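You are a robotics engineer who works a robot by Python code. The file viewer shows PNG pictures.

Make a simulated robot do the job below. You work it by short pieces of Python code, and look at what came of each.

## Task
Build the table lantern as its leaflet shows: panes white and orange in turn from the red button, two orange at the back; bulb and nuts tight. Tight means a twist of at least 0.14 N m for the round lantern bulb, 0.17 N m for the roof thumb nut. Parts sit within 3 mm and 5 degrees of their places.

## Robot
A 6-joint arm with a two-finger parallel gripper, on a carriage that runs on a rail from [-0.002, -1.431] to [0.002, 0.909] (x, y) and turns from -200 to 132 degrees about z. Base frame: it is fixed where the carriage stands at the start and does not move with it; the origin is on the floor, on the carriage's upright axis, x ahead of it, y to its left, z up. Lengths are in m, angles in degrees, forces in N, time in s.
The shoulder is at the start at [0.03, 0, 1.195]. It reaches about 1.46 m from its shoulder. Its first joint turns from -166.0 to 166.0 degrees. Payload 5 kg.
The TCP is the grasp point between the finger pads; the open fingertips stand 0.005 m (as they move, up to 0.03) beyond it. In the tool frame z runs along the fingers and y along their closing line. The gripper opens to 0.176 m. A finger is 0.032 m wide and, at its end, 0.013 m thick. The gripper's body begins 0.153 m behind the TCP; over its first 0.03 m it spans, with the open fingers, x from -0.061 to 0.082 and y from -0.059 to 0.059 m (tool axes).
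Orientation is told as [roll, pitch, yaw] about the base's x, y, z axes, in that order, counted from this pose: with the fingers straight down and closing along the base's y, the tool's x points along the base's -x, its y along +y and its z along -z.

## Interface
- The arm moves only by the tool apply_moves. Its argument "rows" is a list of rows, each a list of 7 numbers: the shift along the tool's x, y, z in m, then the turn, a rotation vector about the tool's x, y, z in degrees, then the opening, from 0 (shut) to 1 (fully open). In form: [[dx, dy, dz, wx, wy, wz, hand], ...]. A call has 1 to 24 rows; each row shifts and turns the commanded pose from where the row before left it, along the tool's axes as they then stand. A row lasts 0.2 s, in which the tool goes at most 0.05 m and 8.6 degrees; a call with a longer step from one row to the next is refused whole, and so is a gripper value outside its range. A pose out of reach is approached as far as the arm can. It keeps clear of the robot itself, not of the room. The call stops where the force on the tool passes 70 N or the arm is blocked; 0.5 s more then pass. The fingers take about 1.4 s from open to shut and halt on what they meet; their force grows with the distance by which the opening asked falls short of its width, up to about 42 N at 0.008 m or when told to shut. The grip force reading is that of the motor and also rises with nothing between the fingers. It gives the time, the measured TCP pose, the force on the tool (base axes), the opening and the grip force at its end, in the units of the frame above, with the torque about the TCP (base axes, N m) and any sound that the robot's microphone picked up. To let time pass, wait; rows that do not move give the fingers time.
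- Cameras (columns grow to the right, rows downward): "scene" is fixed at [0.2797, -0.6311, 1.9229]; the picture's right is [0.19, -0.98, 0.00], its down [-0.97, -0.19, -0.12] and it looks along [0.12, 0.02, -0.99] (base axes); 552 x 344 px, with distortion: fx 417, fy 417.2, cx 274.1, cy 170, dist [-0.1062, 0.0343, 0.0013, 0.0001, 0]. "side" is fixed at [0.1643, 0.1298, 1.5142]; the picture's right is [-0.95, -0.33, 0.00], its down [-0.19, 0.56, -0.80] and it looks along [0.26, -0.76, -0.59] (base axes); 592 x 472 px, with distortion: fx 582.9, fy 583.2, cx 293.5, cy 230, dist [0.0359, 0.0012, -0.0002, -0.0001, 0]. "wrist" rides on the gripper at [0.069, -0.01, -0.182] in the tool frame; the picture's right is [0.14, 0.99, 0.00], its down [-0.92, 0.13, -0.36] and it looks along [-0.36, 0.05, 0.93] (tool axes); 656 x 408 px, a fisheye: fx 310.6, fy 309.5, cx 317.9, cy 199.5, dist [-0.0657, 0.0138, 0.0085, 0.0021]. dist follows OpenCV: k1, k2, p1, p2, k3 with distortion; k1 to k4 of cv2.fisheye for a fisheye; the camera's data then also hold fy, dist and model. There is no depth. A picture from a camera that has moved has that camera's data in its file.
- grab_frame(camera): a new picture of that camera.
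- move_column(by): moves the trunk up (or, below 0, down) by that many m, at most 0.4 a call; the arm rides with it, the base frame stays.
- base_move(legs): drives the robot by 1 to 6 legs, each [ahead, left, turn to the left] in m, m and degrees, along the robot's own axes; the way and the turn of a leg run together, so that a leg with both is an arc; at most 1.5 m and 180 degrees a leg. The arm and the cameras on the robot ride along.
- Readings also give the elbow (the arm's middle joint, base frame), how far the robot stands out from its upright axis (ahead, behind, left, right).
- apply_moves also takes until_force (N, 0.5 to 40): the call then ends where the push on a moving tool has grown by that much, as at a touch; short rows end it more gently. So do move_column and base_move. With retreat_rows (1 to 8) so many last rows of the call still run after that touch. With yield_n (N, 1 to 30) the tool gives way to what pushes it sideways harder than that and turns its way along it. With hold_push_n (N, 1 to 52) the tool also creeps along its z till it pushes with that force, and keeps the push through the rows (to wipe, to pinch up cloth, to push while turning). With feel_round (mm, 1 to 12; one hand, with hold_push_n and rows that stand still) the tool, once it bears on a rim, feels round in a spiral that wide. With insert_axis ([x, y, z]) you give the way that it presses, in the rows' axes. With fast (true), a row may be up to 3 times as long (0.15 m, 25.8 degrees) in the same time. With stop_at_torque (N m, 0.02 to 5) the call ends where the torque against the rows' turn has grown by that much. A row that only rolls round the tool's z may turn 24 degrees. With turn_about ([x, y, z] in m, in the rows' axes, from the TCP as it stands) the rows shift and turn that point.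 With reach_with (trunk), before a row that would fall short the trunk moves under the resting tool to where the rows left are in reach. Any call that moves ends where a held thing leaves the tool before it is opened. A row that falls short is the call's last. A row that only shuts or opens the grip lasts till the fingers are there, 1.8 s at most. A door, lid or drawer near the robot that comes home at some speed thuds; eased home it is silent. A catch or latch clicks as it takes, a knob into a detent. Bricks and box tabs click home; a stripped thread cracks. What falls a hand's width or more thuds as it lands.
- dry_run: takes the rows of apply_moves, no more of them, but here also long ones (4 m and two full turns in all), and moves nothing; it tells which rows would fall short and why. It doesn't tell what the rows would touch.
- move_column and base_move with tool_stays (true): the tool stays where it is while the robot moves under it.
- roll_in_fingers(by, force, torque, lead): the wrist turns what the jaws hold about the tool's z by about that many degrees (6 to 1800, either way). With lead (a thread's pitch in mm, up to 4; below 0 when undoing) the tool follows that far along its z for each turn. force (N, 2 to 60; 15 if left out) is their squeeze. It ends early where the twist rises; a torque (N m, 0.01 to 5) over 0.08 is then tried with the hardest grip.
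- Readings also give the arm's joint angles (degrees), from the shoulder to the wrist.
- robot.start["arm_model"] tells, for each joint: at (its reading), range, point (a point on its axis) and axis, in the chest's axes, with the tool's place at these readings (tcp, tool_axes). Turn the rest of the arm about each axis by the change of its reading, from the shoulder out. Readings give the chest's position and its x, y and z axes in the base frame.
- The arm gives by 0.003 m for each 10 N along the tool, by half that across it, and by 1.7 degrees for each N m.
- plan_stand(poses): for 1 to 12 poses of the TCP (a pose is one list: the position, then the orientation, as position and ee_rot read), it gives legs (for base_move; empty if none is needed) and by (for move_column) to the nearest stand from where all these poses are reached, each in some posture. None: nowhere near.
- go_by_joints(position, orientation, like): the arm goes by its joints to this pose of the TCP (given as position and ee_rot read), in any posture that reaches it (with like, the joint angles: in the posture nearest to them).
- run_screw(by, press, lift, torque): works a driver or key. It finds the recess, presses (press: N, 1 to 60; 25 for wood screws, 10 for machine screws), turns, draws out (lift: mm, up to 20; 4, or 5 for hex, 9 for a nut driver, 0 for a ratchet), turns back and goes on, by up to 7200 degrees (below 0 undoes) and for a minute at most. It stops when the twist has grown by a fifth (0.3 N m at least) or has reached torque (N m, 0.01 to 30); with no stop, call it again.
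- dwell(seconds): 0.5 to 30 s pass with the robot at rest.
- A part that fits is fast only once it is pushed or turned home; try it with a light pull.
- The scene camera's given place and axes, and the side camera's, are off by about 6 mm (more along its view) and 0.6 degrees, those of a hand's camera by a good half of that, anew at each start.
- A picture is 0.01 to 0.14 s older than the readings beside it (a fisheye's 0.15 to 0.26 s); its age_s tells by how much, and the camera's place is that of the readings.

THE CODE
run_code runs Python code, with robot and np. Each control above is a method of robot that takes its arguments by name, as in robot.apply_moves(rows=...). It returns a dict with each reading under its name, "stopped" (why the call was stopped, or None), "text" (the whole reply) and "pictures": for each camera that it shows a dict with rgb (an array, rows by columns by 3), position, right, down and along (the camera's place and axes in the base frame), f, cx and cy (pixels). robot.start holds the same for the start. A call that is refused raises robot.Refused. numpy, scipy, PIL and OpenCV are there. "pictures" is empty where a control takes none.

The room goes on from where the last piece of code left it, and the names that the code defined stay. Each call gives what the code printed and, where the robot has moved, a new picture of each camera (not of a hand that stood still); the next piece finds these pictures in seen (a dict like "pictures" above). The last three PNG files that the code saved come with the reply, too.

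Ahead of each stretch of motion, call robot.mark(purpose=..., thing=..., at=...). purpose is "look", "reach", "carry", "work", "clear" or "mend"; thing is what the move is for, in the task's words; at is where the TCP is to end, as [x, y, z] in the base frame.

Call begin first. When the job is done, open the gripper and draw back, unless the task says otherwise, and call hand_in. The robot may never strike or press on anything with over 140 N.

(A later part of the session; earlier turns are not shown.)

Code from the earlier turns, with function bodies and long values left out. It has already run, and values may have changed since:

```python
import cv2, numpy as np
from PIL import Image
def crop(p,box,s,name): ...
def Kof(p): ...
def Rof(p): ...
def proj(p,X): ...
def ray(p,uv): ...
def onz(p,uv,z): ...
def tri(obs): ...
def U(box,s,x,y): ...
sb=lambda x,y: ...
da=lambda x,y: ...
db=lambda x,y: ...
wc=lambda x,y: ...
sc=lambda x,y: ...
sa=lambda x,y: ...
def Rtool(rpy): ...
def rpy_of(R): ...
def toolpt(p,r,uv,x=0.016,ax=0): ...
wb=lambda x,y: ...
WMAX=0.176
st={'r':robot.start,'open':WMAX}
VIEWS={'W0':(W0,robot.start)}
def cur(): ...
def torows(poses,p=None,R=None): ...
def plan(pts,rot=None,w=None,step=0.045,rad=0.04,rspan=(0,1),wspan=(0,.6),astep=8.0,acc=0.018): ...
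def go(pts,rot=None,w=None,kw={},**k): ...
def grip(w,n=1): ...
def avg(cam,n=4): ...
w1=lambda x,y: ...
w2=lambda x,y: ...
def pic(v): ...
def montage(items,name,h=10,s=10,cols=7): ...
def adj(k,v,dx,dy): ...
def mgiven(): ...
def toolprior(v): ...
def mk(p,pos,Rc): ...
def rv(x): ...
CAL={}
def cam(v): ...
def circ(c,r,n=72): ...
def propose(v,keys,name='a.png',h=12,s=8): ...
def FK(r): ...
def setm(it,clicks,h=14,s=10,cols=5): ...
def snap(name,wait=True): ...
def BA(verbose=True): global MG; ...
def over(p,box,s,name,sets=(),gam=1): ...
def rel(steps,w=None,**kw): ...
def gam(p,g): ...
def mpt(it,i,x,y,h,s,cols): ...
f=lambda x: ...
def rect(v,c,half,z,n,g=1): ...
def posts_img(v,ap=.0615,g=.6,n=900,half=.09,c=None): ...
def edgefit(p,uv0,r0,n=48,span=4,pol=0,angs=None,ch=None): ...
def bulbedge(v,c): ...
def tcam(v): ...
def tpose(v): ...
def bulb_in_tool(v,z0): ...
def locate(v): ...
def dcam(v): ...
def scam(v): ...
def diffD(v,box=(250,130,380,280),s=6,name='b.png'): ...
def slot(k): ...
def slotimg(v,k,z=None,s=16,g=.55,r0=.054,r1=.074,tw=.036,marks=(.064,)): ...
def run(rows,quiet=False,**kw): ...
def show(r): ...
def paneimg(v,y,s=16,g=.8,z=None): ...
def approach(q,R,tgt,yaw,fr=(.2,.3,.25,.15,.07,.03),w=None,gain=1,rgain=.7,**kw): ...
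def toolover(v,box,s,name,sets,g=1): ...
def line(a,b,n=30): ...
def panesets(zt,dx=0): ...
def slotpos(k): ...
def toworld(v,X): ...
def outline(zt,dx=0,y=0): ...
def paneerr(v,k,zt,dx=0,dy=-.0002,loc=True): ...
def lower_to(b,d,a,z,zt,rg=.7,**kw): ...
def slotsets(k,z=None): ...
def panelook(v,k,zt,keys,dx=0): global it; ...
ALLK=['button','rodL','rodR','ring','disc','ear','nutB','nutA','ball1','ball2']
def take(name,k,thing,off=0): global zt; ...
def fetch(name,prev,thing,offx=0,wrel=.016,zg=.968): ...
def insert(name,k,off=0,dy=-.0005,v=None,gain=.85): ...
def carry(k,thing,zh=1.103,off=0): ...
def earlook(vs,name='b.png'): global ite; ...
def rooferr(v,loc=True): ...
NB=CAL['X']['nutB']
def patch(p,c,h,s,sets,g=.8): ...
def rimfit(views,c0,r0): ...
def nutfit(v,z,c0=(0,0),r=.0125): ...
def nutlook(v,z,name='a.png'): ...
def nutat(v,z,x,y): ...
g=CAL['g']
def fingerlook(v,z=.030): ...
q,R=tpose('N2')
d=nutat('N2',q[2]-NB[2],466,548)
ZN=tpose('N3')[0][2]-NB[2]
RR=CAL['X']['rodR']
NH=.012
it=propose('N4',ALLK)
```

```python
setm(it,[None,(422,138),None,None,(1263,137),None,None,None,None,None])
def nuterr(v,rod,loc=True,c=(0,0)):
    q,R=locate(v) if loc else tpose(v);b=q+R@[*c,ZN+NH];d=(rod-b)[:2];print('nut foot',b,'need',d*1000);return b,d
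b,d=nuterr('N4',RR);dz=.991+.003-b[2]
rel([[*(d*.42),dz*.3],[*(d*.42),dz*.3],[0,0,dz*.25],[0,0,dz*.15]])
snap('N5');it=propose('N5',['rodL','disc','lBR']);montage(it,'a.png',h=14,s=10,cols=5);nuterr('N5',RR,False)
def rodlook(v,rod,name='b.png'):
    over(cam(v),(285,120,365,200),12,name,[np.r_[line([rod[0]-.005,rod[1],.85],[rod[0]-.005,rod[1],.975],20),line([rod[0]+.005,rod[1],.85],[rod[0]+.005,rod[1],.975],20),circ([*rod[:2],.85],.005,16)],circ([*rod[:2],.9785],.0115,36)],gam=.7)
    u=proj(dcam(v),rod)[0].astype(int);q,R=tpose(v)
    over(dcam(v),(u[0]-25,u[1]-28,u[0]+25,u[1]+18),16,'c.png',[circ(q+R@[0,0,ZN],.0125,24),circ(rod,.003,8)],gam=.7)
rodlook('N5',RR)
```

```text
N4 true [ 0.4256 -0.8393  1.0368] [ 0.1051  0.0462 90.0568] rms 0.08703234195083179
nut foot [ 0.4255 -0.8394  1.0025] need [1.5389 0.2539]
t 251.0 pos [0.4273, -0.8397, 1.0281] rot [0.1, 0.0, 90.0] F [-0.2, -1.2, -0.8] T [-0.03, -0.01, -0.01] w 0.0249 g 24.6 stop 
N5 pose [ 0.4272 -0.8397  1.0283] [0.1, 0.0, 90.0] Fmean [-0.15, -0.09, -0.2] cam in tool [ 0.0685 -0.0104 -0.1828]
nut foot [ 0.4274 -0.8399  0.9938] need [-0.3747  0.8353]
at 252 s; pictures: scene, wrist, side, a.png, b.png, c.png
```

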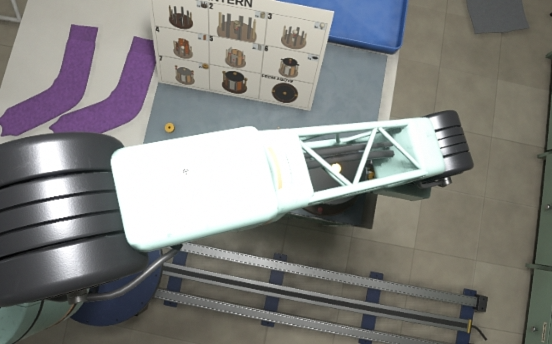

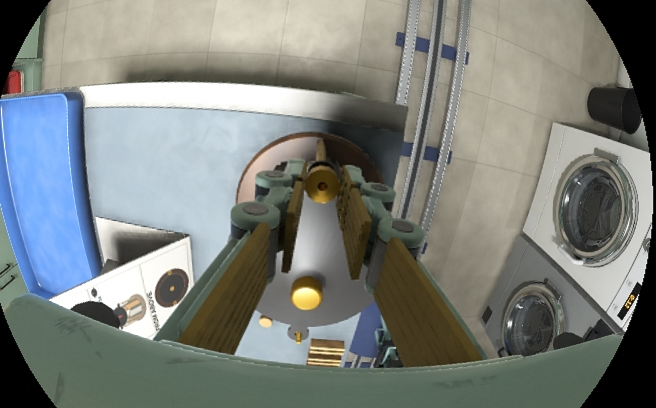

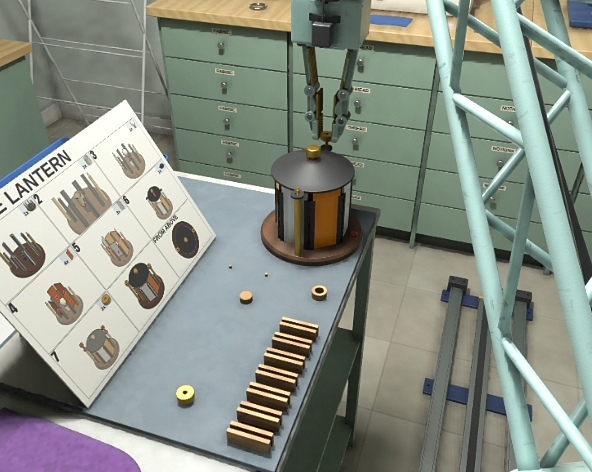

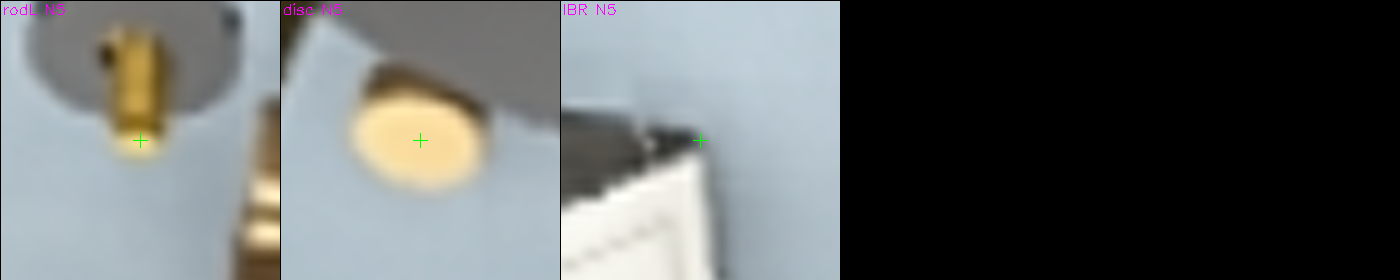

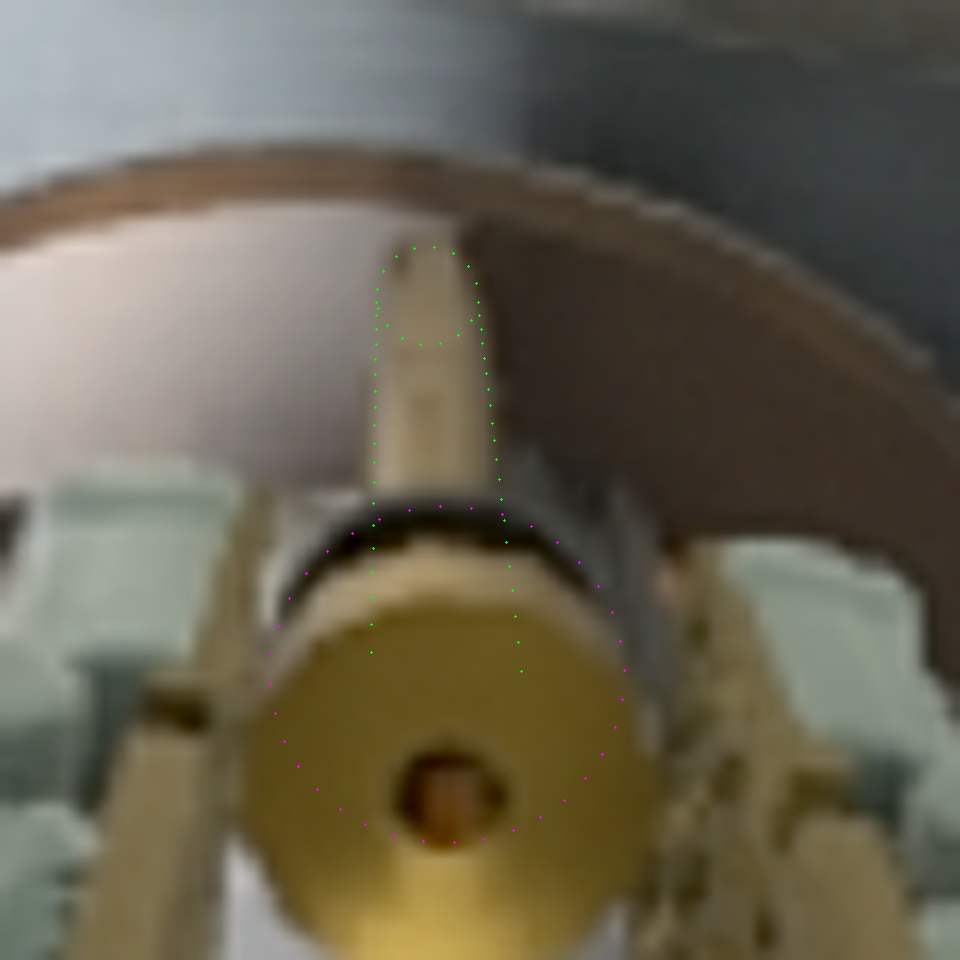

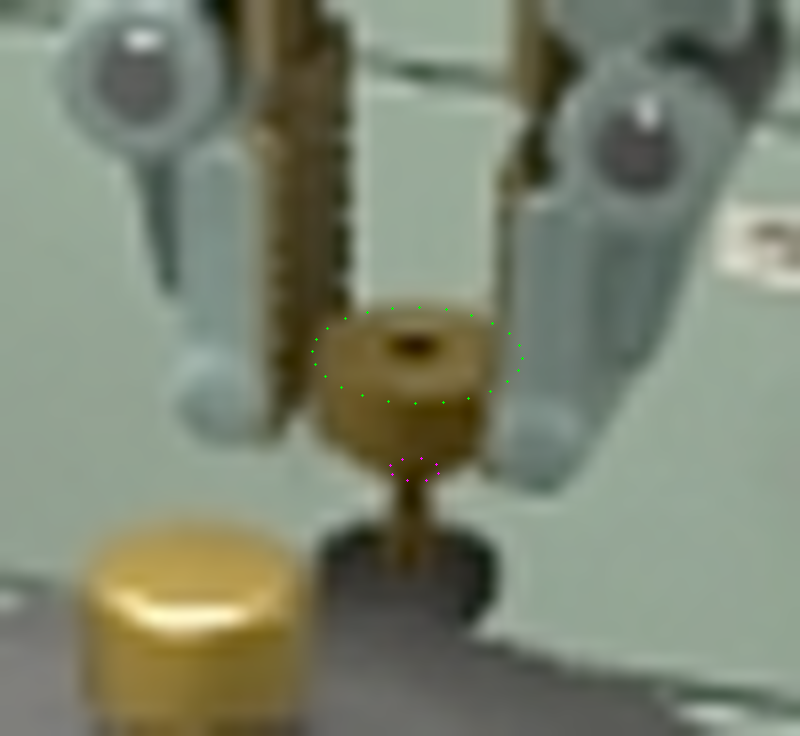

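```python
setm(it,[(137,143),(418,141),None])
b,d=nuterr('N5',RR)
rel([[*(d*.8),-.0005]]+[[0,0,-.001]]*11,until_force=3.5)
snap('N6');it=propose('N6',['rodL','disc']);montage(it,'a.png',h=14,s=10,cols=5);nuterr('N6',RR,False);rodlook('N6',RR)
```

```text
N5 true [ 0.4273 -0.8401  1.0279] [ 0.1002  0.0679 90.0659] rms 0.052623842532428446
nut foot [ 0.4272 -0.8401  0.9936] need [-0.1689  1.0027]
t 254.4 pos [0.4277, -0.8401, 1.0175] rot [0.1, 0.1, 90.0] F [-0.7, -0.8, 0.2] T [-0.03, -0.01, -0.01] w 0.0249 g 24.0 stop stopped in row 12: the force on the tool changed by as much as was asked; the commanded po
N6 pose [ 0.4277 -0.8401  1.0175] [0.1, 0.2, 90.0] Fmean [-0.4, -1.63, 0.07] cam in tool [ 0.0672 -0.0094 -0.1837]
nut foot [ 0.4276 -0.8399  0.9833] need [-0.5095  0.7596]
at 255 s; pictures: scene, wrist, side, a.png, b.png, c.png
```

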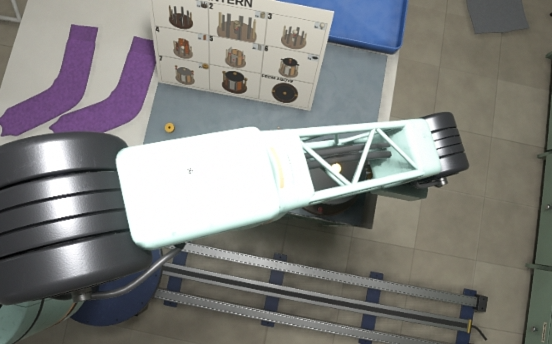

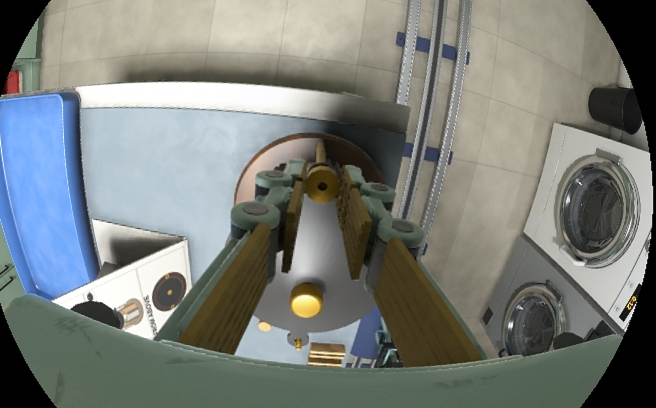

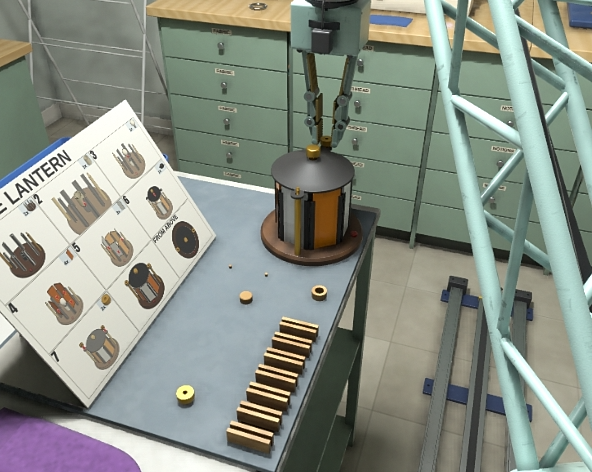

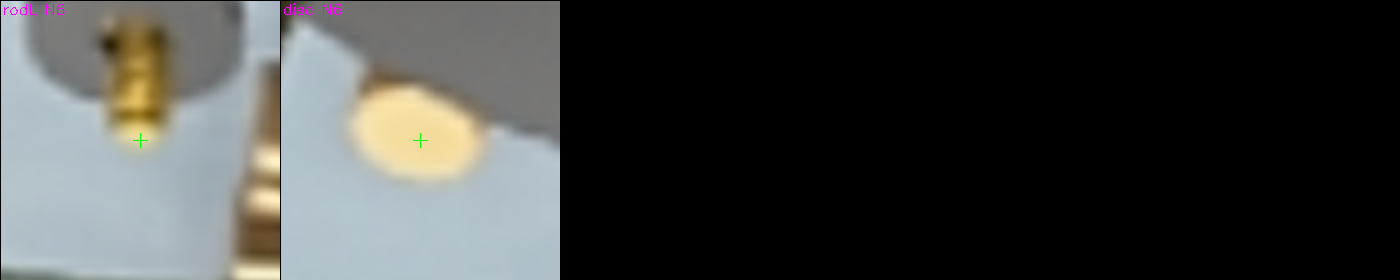

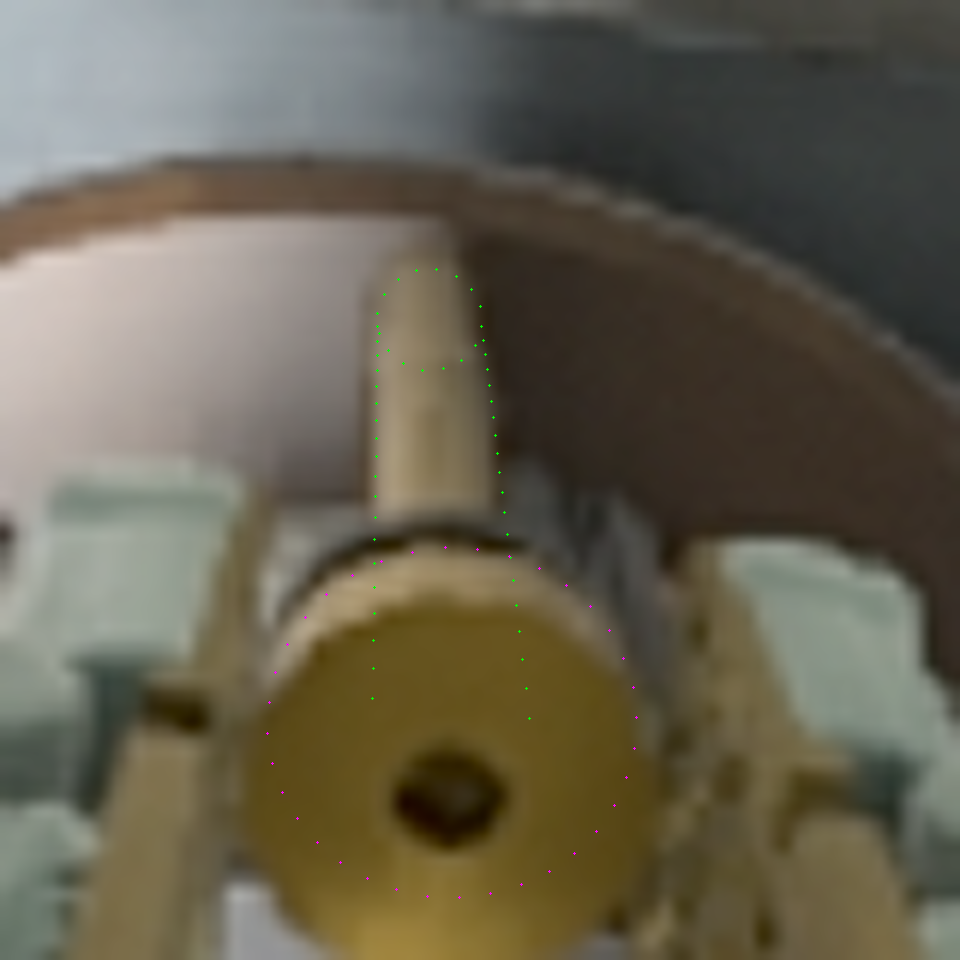

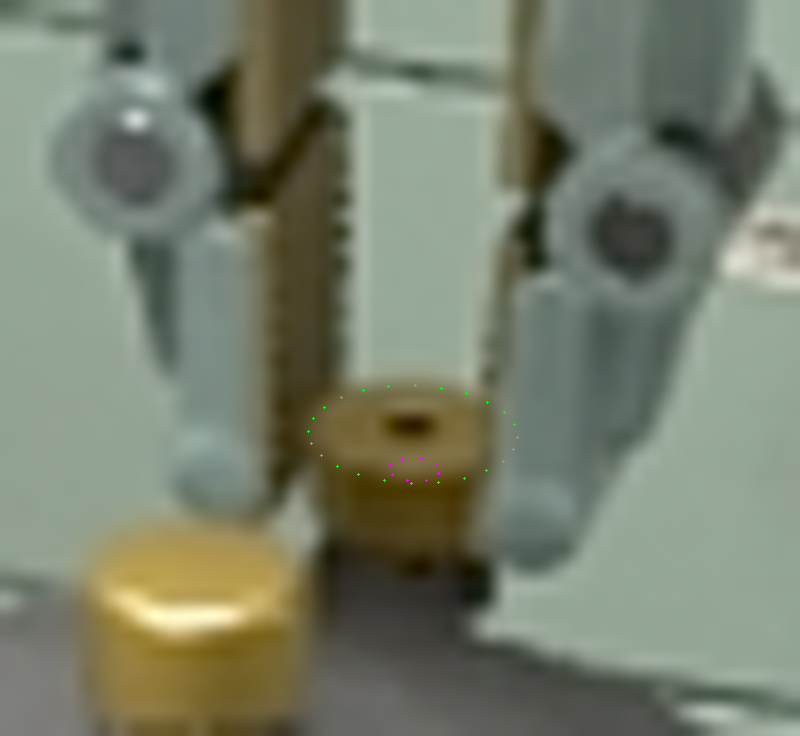

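```python
robot.mark(purpose='work',thing='roof thumb nut',at=[float(RR[0]),float(RR[1]),1.015])
w=st['open']/WMAX;q,R=cur()
run([[*(R.T@[0,-.0002,0]),0,0,10,w]]+[[0,0,0,0,0,23,w]]*8+[[0,0,0,0,0,8,w]],hold_push_n=3,stop_at_torque=0.14)
snap('N7');print(tpose('N7')[0])
def sidelook(vs,rod,name='c.png',zs=(.9785,.9905)):
    T=[]
    for v in vs:
        u=proj(dcam(v),rod)[0].astype(int)
        over(dcam(v),(u[0]-22,u[1]-16,u[0]+22,u[1]+18),15,'t.jpg',[circ([*rod[:2],z],.0125,24) for z in zs],gam=.6);T.append(np.array(Image.open('t.jpg')))
    if len(T)%2:T.append(T[0]*0)
    Image.fromarray(np.vstack([np.hstack(T[i:i+2]) for i in range(0,len(T),2)])).save(name)
sidelook(['N6','N7'],RR);nutlook('N7',ZN)
```

```text
t 258.9 pos [0.4269, -0.8409, 1.0169] rot [0.1, -0.4, -112.4] F [2.3, -5.3, -0.2] T [-0.22, 0.01, -0.04] w 0.0249 g 23.9 stop 
N7 pose [ 0.4269 -0.8409  1.0169] [0.1, -0.4, -112.4] Fmean [1.17, -5.23, 2.04] cam in tool [ 0.0695 -0.0109 -0.1836]
[ 0.4267 -0.8402  1.017 ]
at 259 s; pictures: scene, wrist, side, c.png, a.png
```

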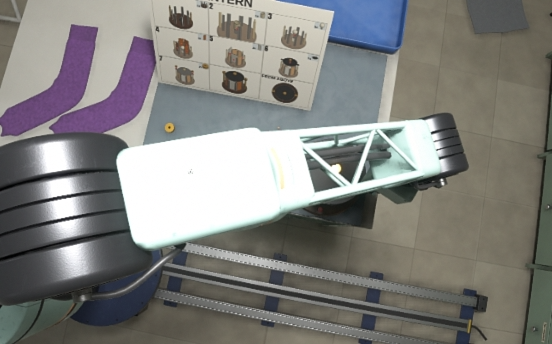

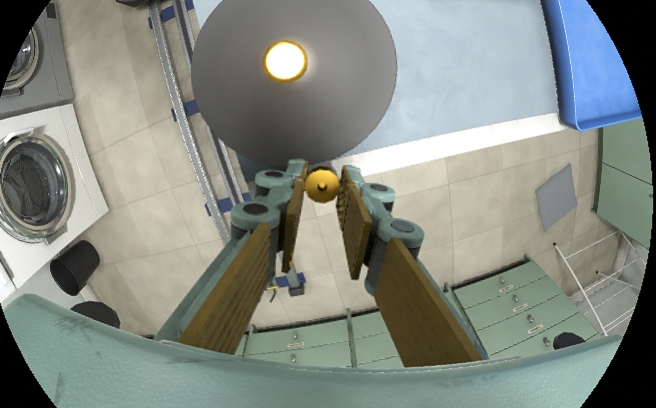

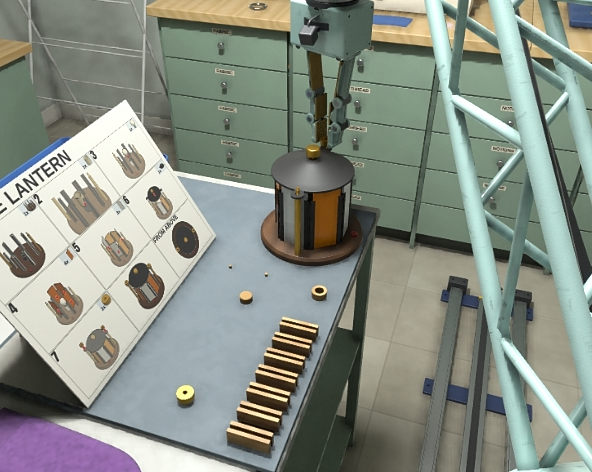

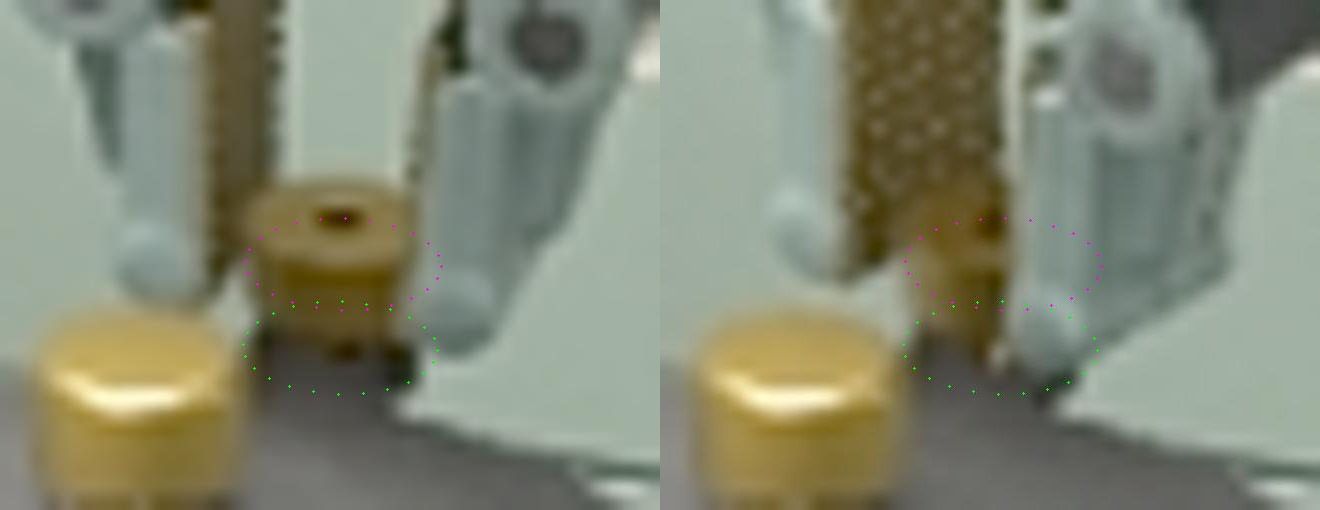

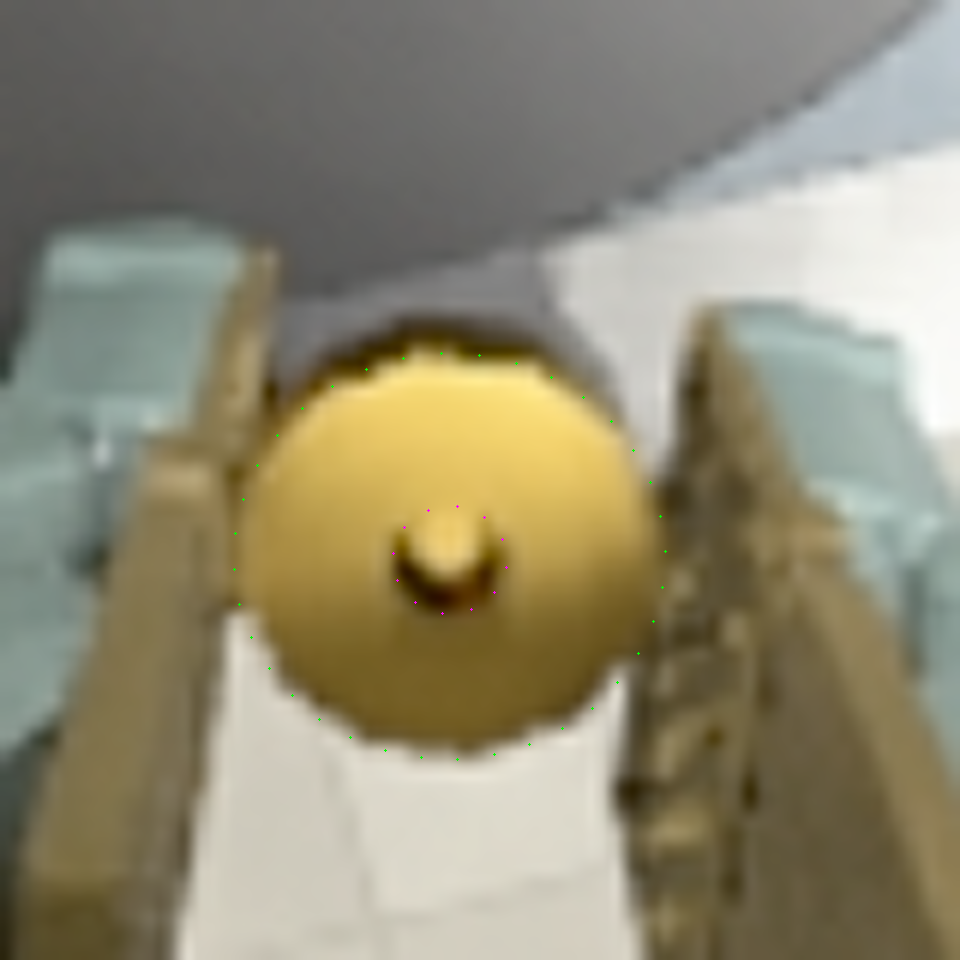

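```python
def yawnow():
    j=st['r']['joint angles'];y=st['r']['ee_rot'][2];y0=-(j[0]+j[6]);return y+360*round((y0-y)/360)
def ramp(a):
    n=max(1,int(np.ceil(abs(a)/23.8-1)));wts=np.r_[.5,np.ones(n),.5];return wts/wts.sum()
def windback(to,zend,dxy=(0,0),lift=.003,wo=.032):
    q,R=cur();a=to-yawnow();fr=ramp(a);w=wo/WMAX
    rows=[[0,0,0,0,0,0,w]]
    for i,f_ in enumerate(fr):
        rows.append([0,0,0,0,0,-a*f_,w])
    up=max(zend-q[2],0)+lift
    rows[1][:3]=R.T@[*dxy,up];rows[-1][2]=q[2]+up-zend
    return run([[float(x) for x in r] for r in rows])
def stroke(a,wg=.0222,pitch=.001,tq=.1):
    w=wg/WMAX;grip(wg)
    return run([[0,0,float(pitch*a*f_/360),0,0,float(a*f_),w] for f_ in ramp(a)],stop_at_torque=tq)
windback(100,1.0175,dxy=(.0002,-.0008))
stroke(305)
snap('N8');print(tpose('N8')[0],yawnow());sidelook(['N6','N8'],RR);nutlook('N8',ZN)
```

```text
Traceback (most recent call last):
  File "code74", line 17, in <module>
    windback(100,1.0175,dxy=(.0002,-.0008))
    ~~~~~~~~^^^^^^^^^^^^^^^^^^^^^^^^^^^^^^^
  File "code74", line 13, in windback
    return run([[float(x) for x in r] for r in rows])
  File "code36", line 6, in run
    r=robot.apply_moves(rows=rows[i:i+24],**kw);LOG.append((st['r'],rows[i:i+24],kw,r));st['r']=r;st['open']=rows[i:i+24][-1][6]*WMAX
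Refused: row 2 steps farther than a row can; nothing moved
at 259 s; pictures: scene, wrist, side
```

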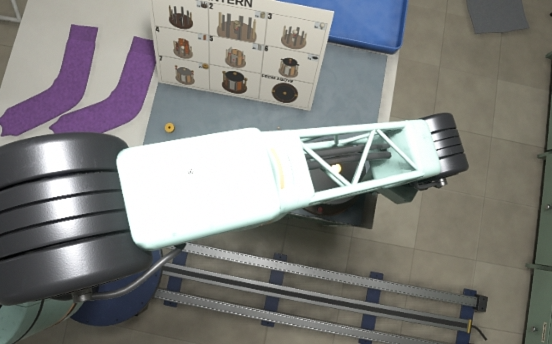

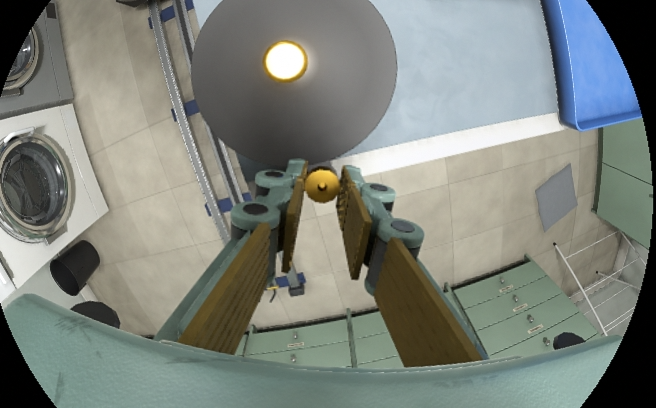

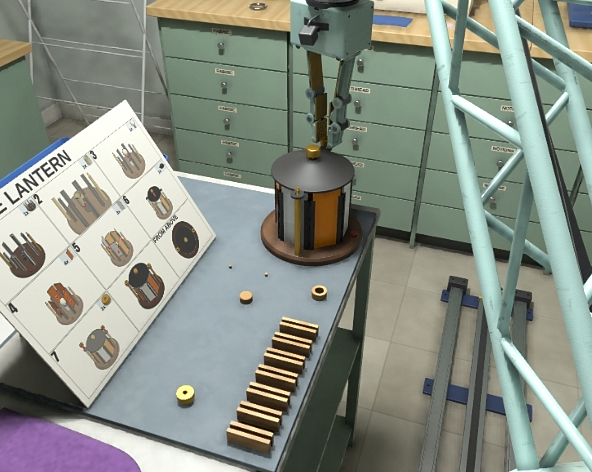

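```python
def ramp(a):
    m=abs(a)-16;n=int(np.ceil(m/23.8));return np.r_[8,np.full(n,m/n),8]/abs(a)
def stroke(a,wg=.0222,dz=.0004,tq=.1):
    w=wg/WMAX;grip(wg)
    rows=[[0,0,0,0,0,float(a*f_),w] for f_ in ramp(a)];rows[0][2]=dz
    return run(rows,stop_at_torque=tq)
windback(100,1.0175,dxy=(.0002,-.0008))
stroke(305)
snap('N8');print(tpose('N8')[0],yawnow());sidelook(['N6','N8'],RR);nutlook('N8',ZN)
```

```text
t 263.3 pos [0.4278, -0.8402, 1.0167] rot [-0.1, -0.1, 100.2] F [0.1, -0.2, 0.0] T [0.01, 0.02, 0.02] w 0.0321 g 0.1 stop 
t 263.9 pos [0.4271, -0.8394, 1.017] rot [0.0, -0.1, 100.2] F [-0.9, 0.5, 0.7] T [-0.01, 0.06, -0.02] w 0.0243 g 8.3 stop 
   | mean force: [-0.62, -0.21, 0.08]
t 267.9 pos [0.4278, -0.8396, 1.015] rot [0.2, 0.2, 154.9] F [0.9, 0.3, 0.4] T [-0.12, -0.09, 0.02] w 0.0232 g 4.5 stop 
N8 pose [ 0.4279 -0.8396  1.015 ] [0.1, 0.1, 155.2] Fmean [-0.01, 0.38, 0.26] cam in tool [ 0.0686 -0.0097 -0.1829]
[ 0.428  -0.8397  1.0149] -204.8
at 268 s; pictures: scene, wrist, side, c.png, a.png
```

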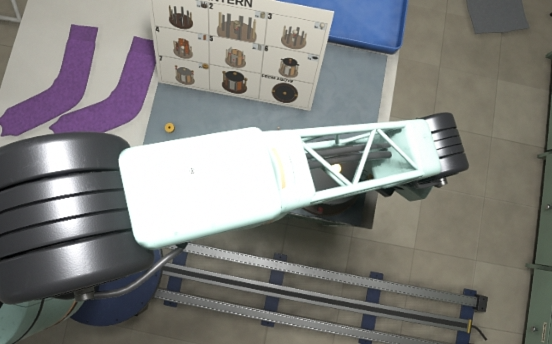

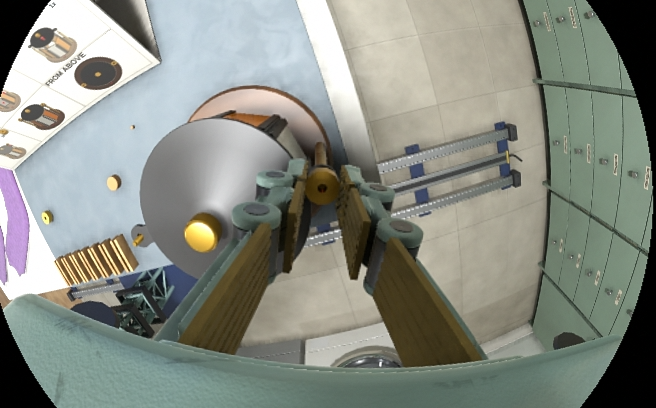

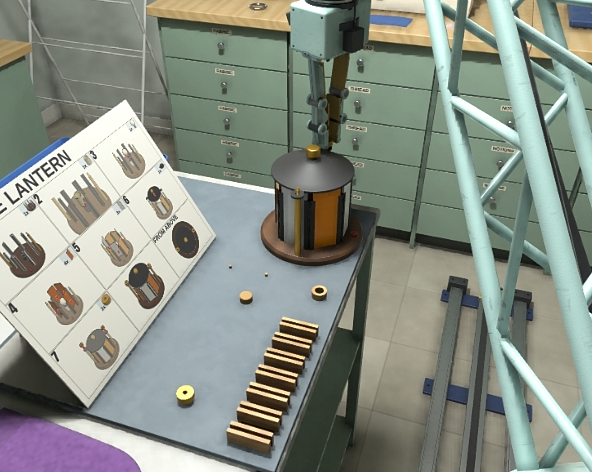

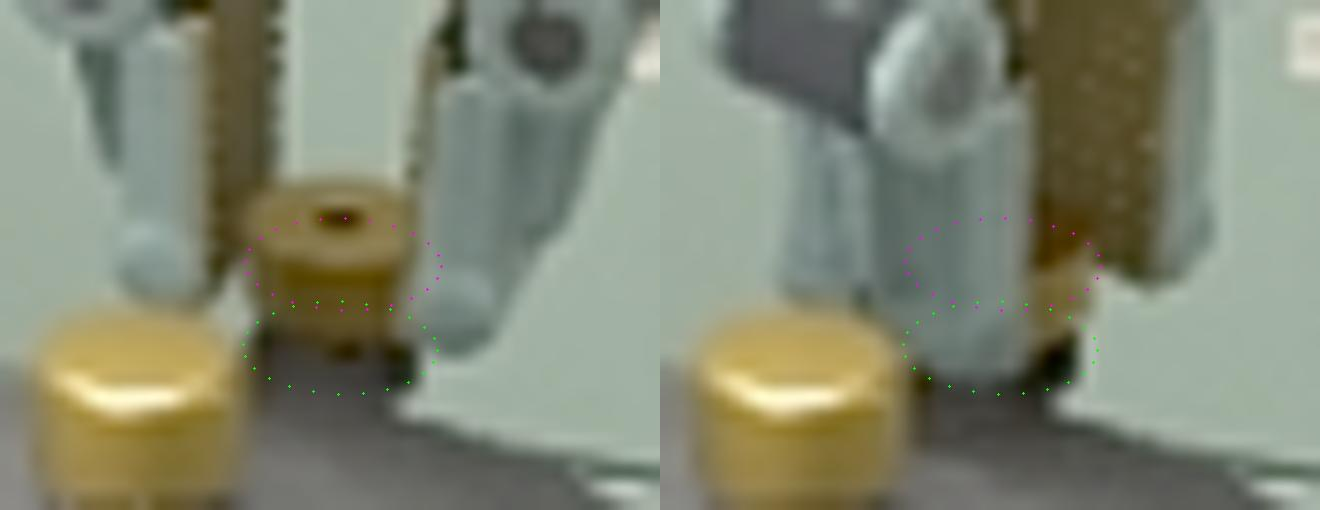

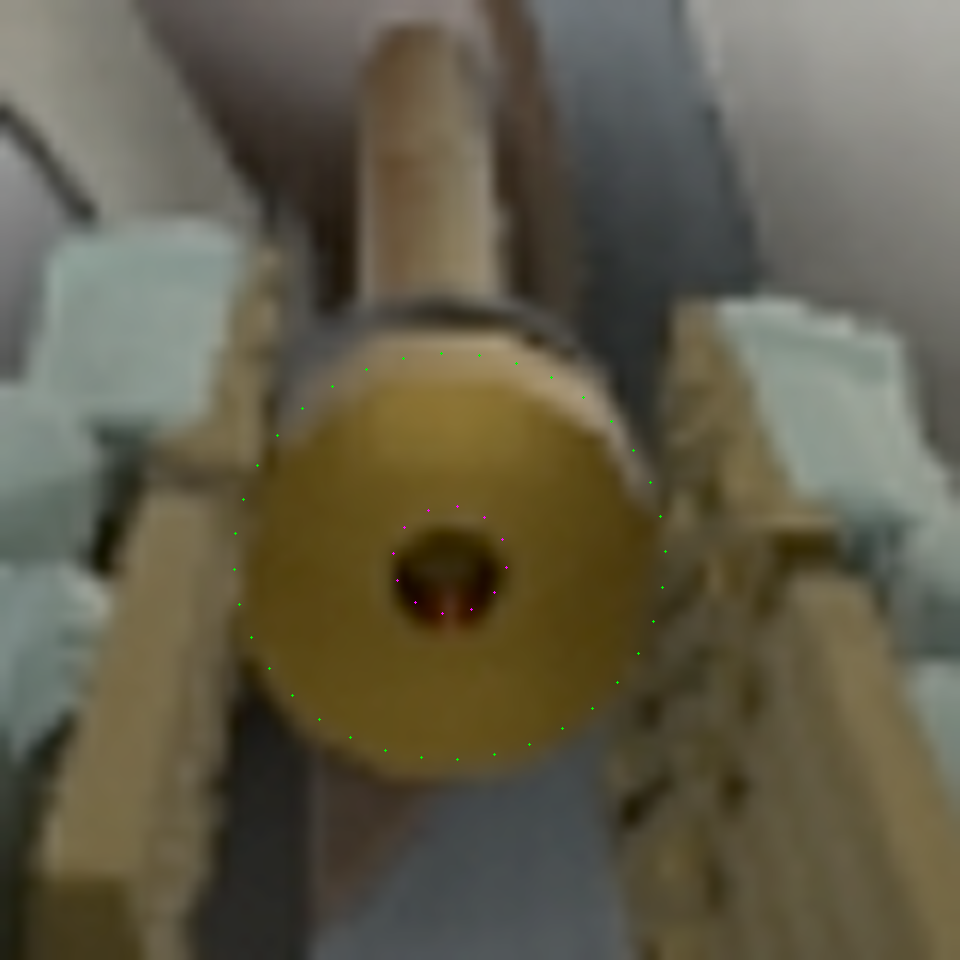

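```python
windback(100,1.018,dxy=(-.0003,0))
snap('N9');print(tpose('N9')[0],yawnow());sidelook(['N6','N9'],RR);nutlook('N9',ZN)
def holez(v,rod,z0=.993):
    p=dcam(v);u=proj(p,[*rod[:2],z0])[0];g=p['rgb'].astype(np.float32)[...,:2].mean(2);s=10
    M=np.array([[1/s,0,u[0]-3],[0,1/s,u[1]-3]]);t=cv2.warpAffine(g,M,(60,50),flags=cv2.INTER_CUBIC|cv2.WARP_INVERSE_MAP)
    t=cv2.GaussianBlur(t,(0,0),2);m=np.clip((np.median(t)+t.min())/2-t,0,None);yy,xx=np.indices(t.shape);c=np.array([(m*xx).sum(),(m*yy).sum()])/m.sum()/s+u-3
    zz=np.linspace(.98,1.01,301);return zz[np.argmin(np.abs(proj(p,[[*rod[:2],z] for z in zz])[:,1]-c[1]))]
print(holez('N6',RR,.995),holez('N9',RR,.995))
```

```text
t 272.9 pos [0.4266, -0.8399, 1.0189] rot [0.2, 0.0, 100.2] F [-0.3, -1.3, -0.8] T [0.03, 0.05, 0.05] w 0.0321 g 0.1 stop 
N9 pose [ 0.4265 -0.8397  1.019 ] [0.2, 0.1, 99.9] Fmean [0.24, 0.23, -0.22] cam in tool [ 0.0687 -0.0106 -0.1841]
[ 0.4269 -0.8397  1.0194] 99.9
0.9967 0.995
at 273 s; pictures: scene, wrist, side, c.png, a.png
```

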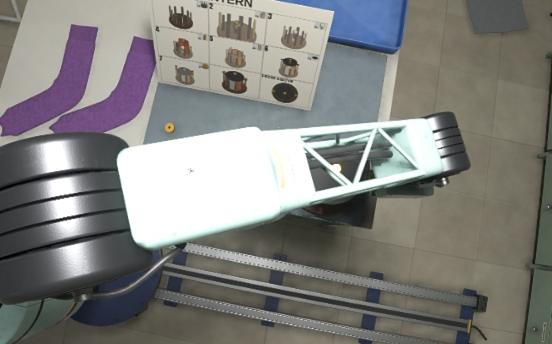

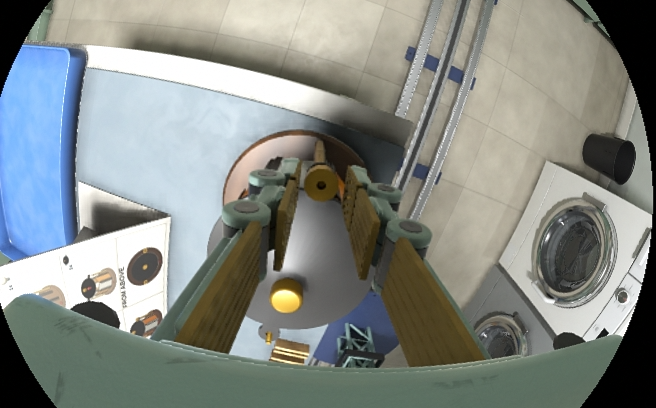

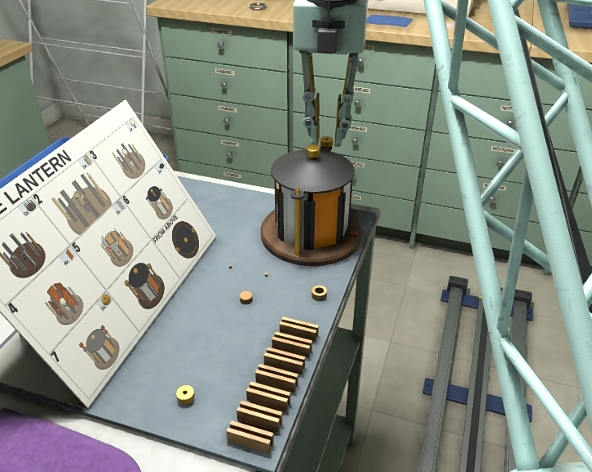

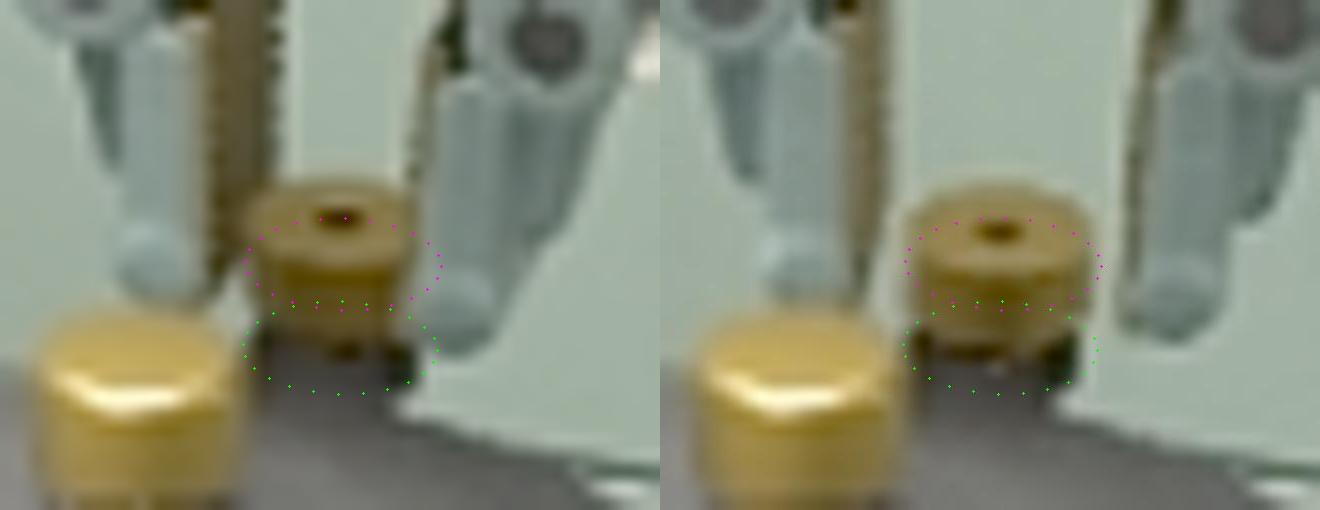

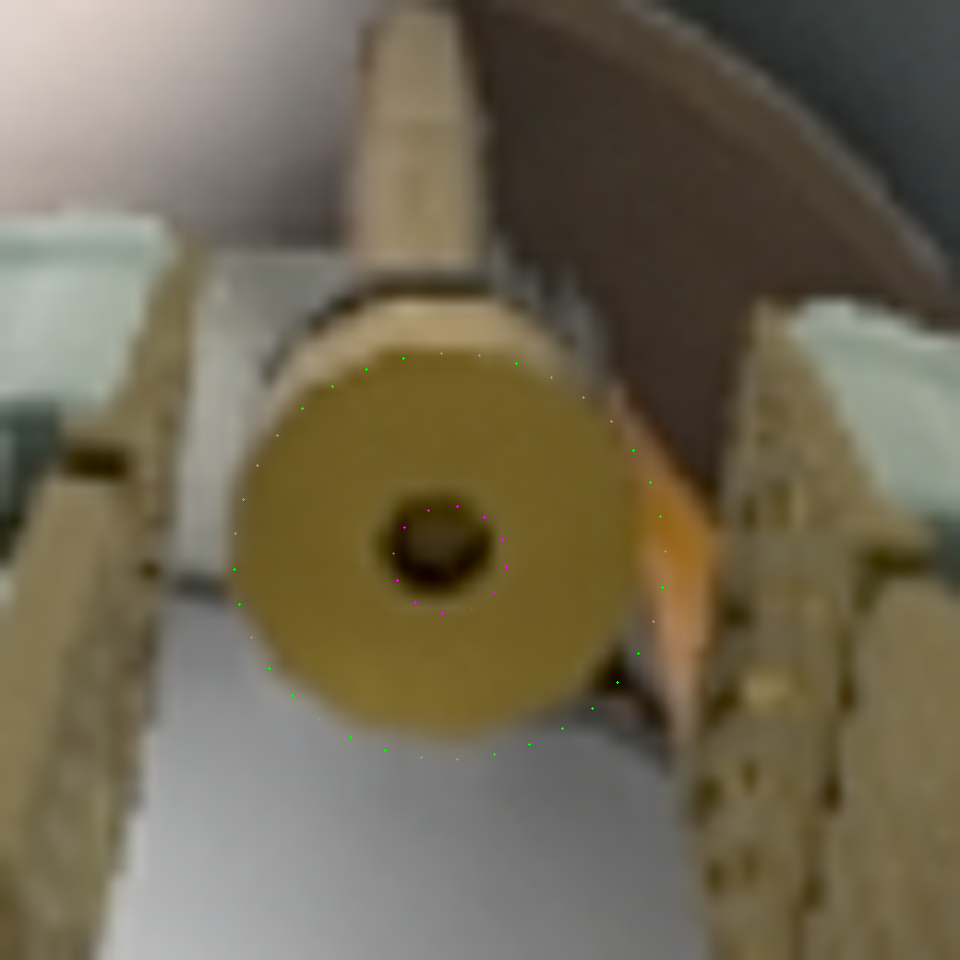

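```python
rel([[.0005,0,-.002]])
for i in range(3):
    r=stroke(305,wg=.0212,dz=0)
    if r['stopped']: break
    windback(100,1.0163,lift=.002)
    snap(f'N10{i}');print('nut top',holez(f'N10{i}',RR,.993)-.0015)
if r['stopped']: snap('N11')
v=list(VIEWS)[-1];print(yawnow());sidelook(['N9',v],RR);nutlook(v,ZN)
```

```text
t 274.0 pos [0.4283, -0.8383, 1.0176] rot [0.2, 0.1, 99.9] F [0.0, 0.4, -0.7] T [-0.02, -0.01, 0.0] w 0.0321 g 0.0 stop 
t 274.8 pos [0.4271, -0.8395, 1.0166] rot [0.0, 0.1, 100.2] F [-1.4, 0.2, 0.2] T [-0.08, 0.02, 0.0] w 0.0245 g 12.6 stop 
   | mean force: [-1.37, -0.12, 0.18]
t 278.8 pos [0.427, -0.84, 1.0161] rot [-0.2, 0.0, 154.7] F [5.2, 1.7, -0.4] T [-0.06, -0.14, 0.01] w 0.0231 g 8.5 stop 
t 283.9 pos [0.4284, -0.8409, 1.0187] rot [0.2, -0.2, 100.6] F [0.4, -0.5, 1.2] T [0.02, 0.05, -0.02] w 0.0318 g 0.0 stop 
N100 pose [ 0.4283 -0.8408  1.0187] [0.1, -0.1, 100.2] Fmean [-0.31, 0.03, -0.4] cam in tool [ 0.0684 -0.0106 -0.1809]
nut top 0.9931000000000001
t 285.0 pos [0.4282, -0.8408, 1.0187] rot [0.2, -0.1, 100.2] F [-0.7, -0.5, -1.2] T [0.01, 0.03, -0.01] w 0.0247 g 11.8 stop 
   | mean force: [0.16, 0.03, 0.09]
t 289.6 pos [0.4281, -0.8394, 1.0167] rot [-0.1, -0.2, 155.3] F [-1.3, 0.5, 0.4] T [0.01, 0.01, -0.04] w 0.0231 g 8.0 stop 
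t 294.8 pos [0.4269, -0.8402, 1.0164] rot [0.2, -0.2, 100.0] F [0.0, -0.3, -0.9] T [0.0, 0.02, -0.01] w 0.0317 g 0.2 stop 
N101 pose [ 0.4269 -0.8402  1.0166] [0.2, -0.1, 99.9] Fmean [-0.06, -0.03, -0.33] cam in tool [ 0.0666 -0.0112 -0.1823]
nut top 0.9923000000000001
t 295.8 pos [0.4267, -0.8402, 1.0166] rot [0.2, -0.1, 99.9] F [-0.6, 0.6, -0.4] T [-0.03, 0.01, 0.01] w 0.0242 g 12.8 stop 
   | mean force: [-0.34, -0.02, -0.16]
t 299.8 pos [0.4273, -0.8392, 1.0168] rot [-0.1, 0.3, 155.1] F [2.2, 0.2, -0.4] T [-0.07, -0.08, 0.03] w 0.0233 g 8.9 stop 
t 304.3 pos [0.4263, -0.8398, 1.0166] rot [0.0, -0.2, 100.1] F [0.1, -0.4, 0.5] T [0.03, 0.0, -0.01] w 0.0322 g 0.0 stop 
N102 pose [ 0.4265 -0.8397  1.0169] [0.1, -0.2, 99.9] Fmean [0.08, 0.18, -0.19] cam in tool [ 0.0677 -0.0092 -0.1829]
nut top 0.9920000000000001
99.9
at 305 s; pictures: scene, wrist, side, c.png, a.png
```

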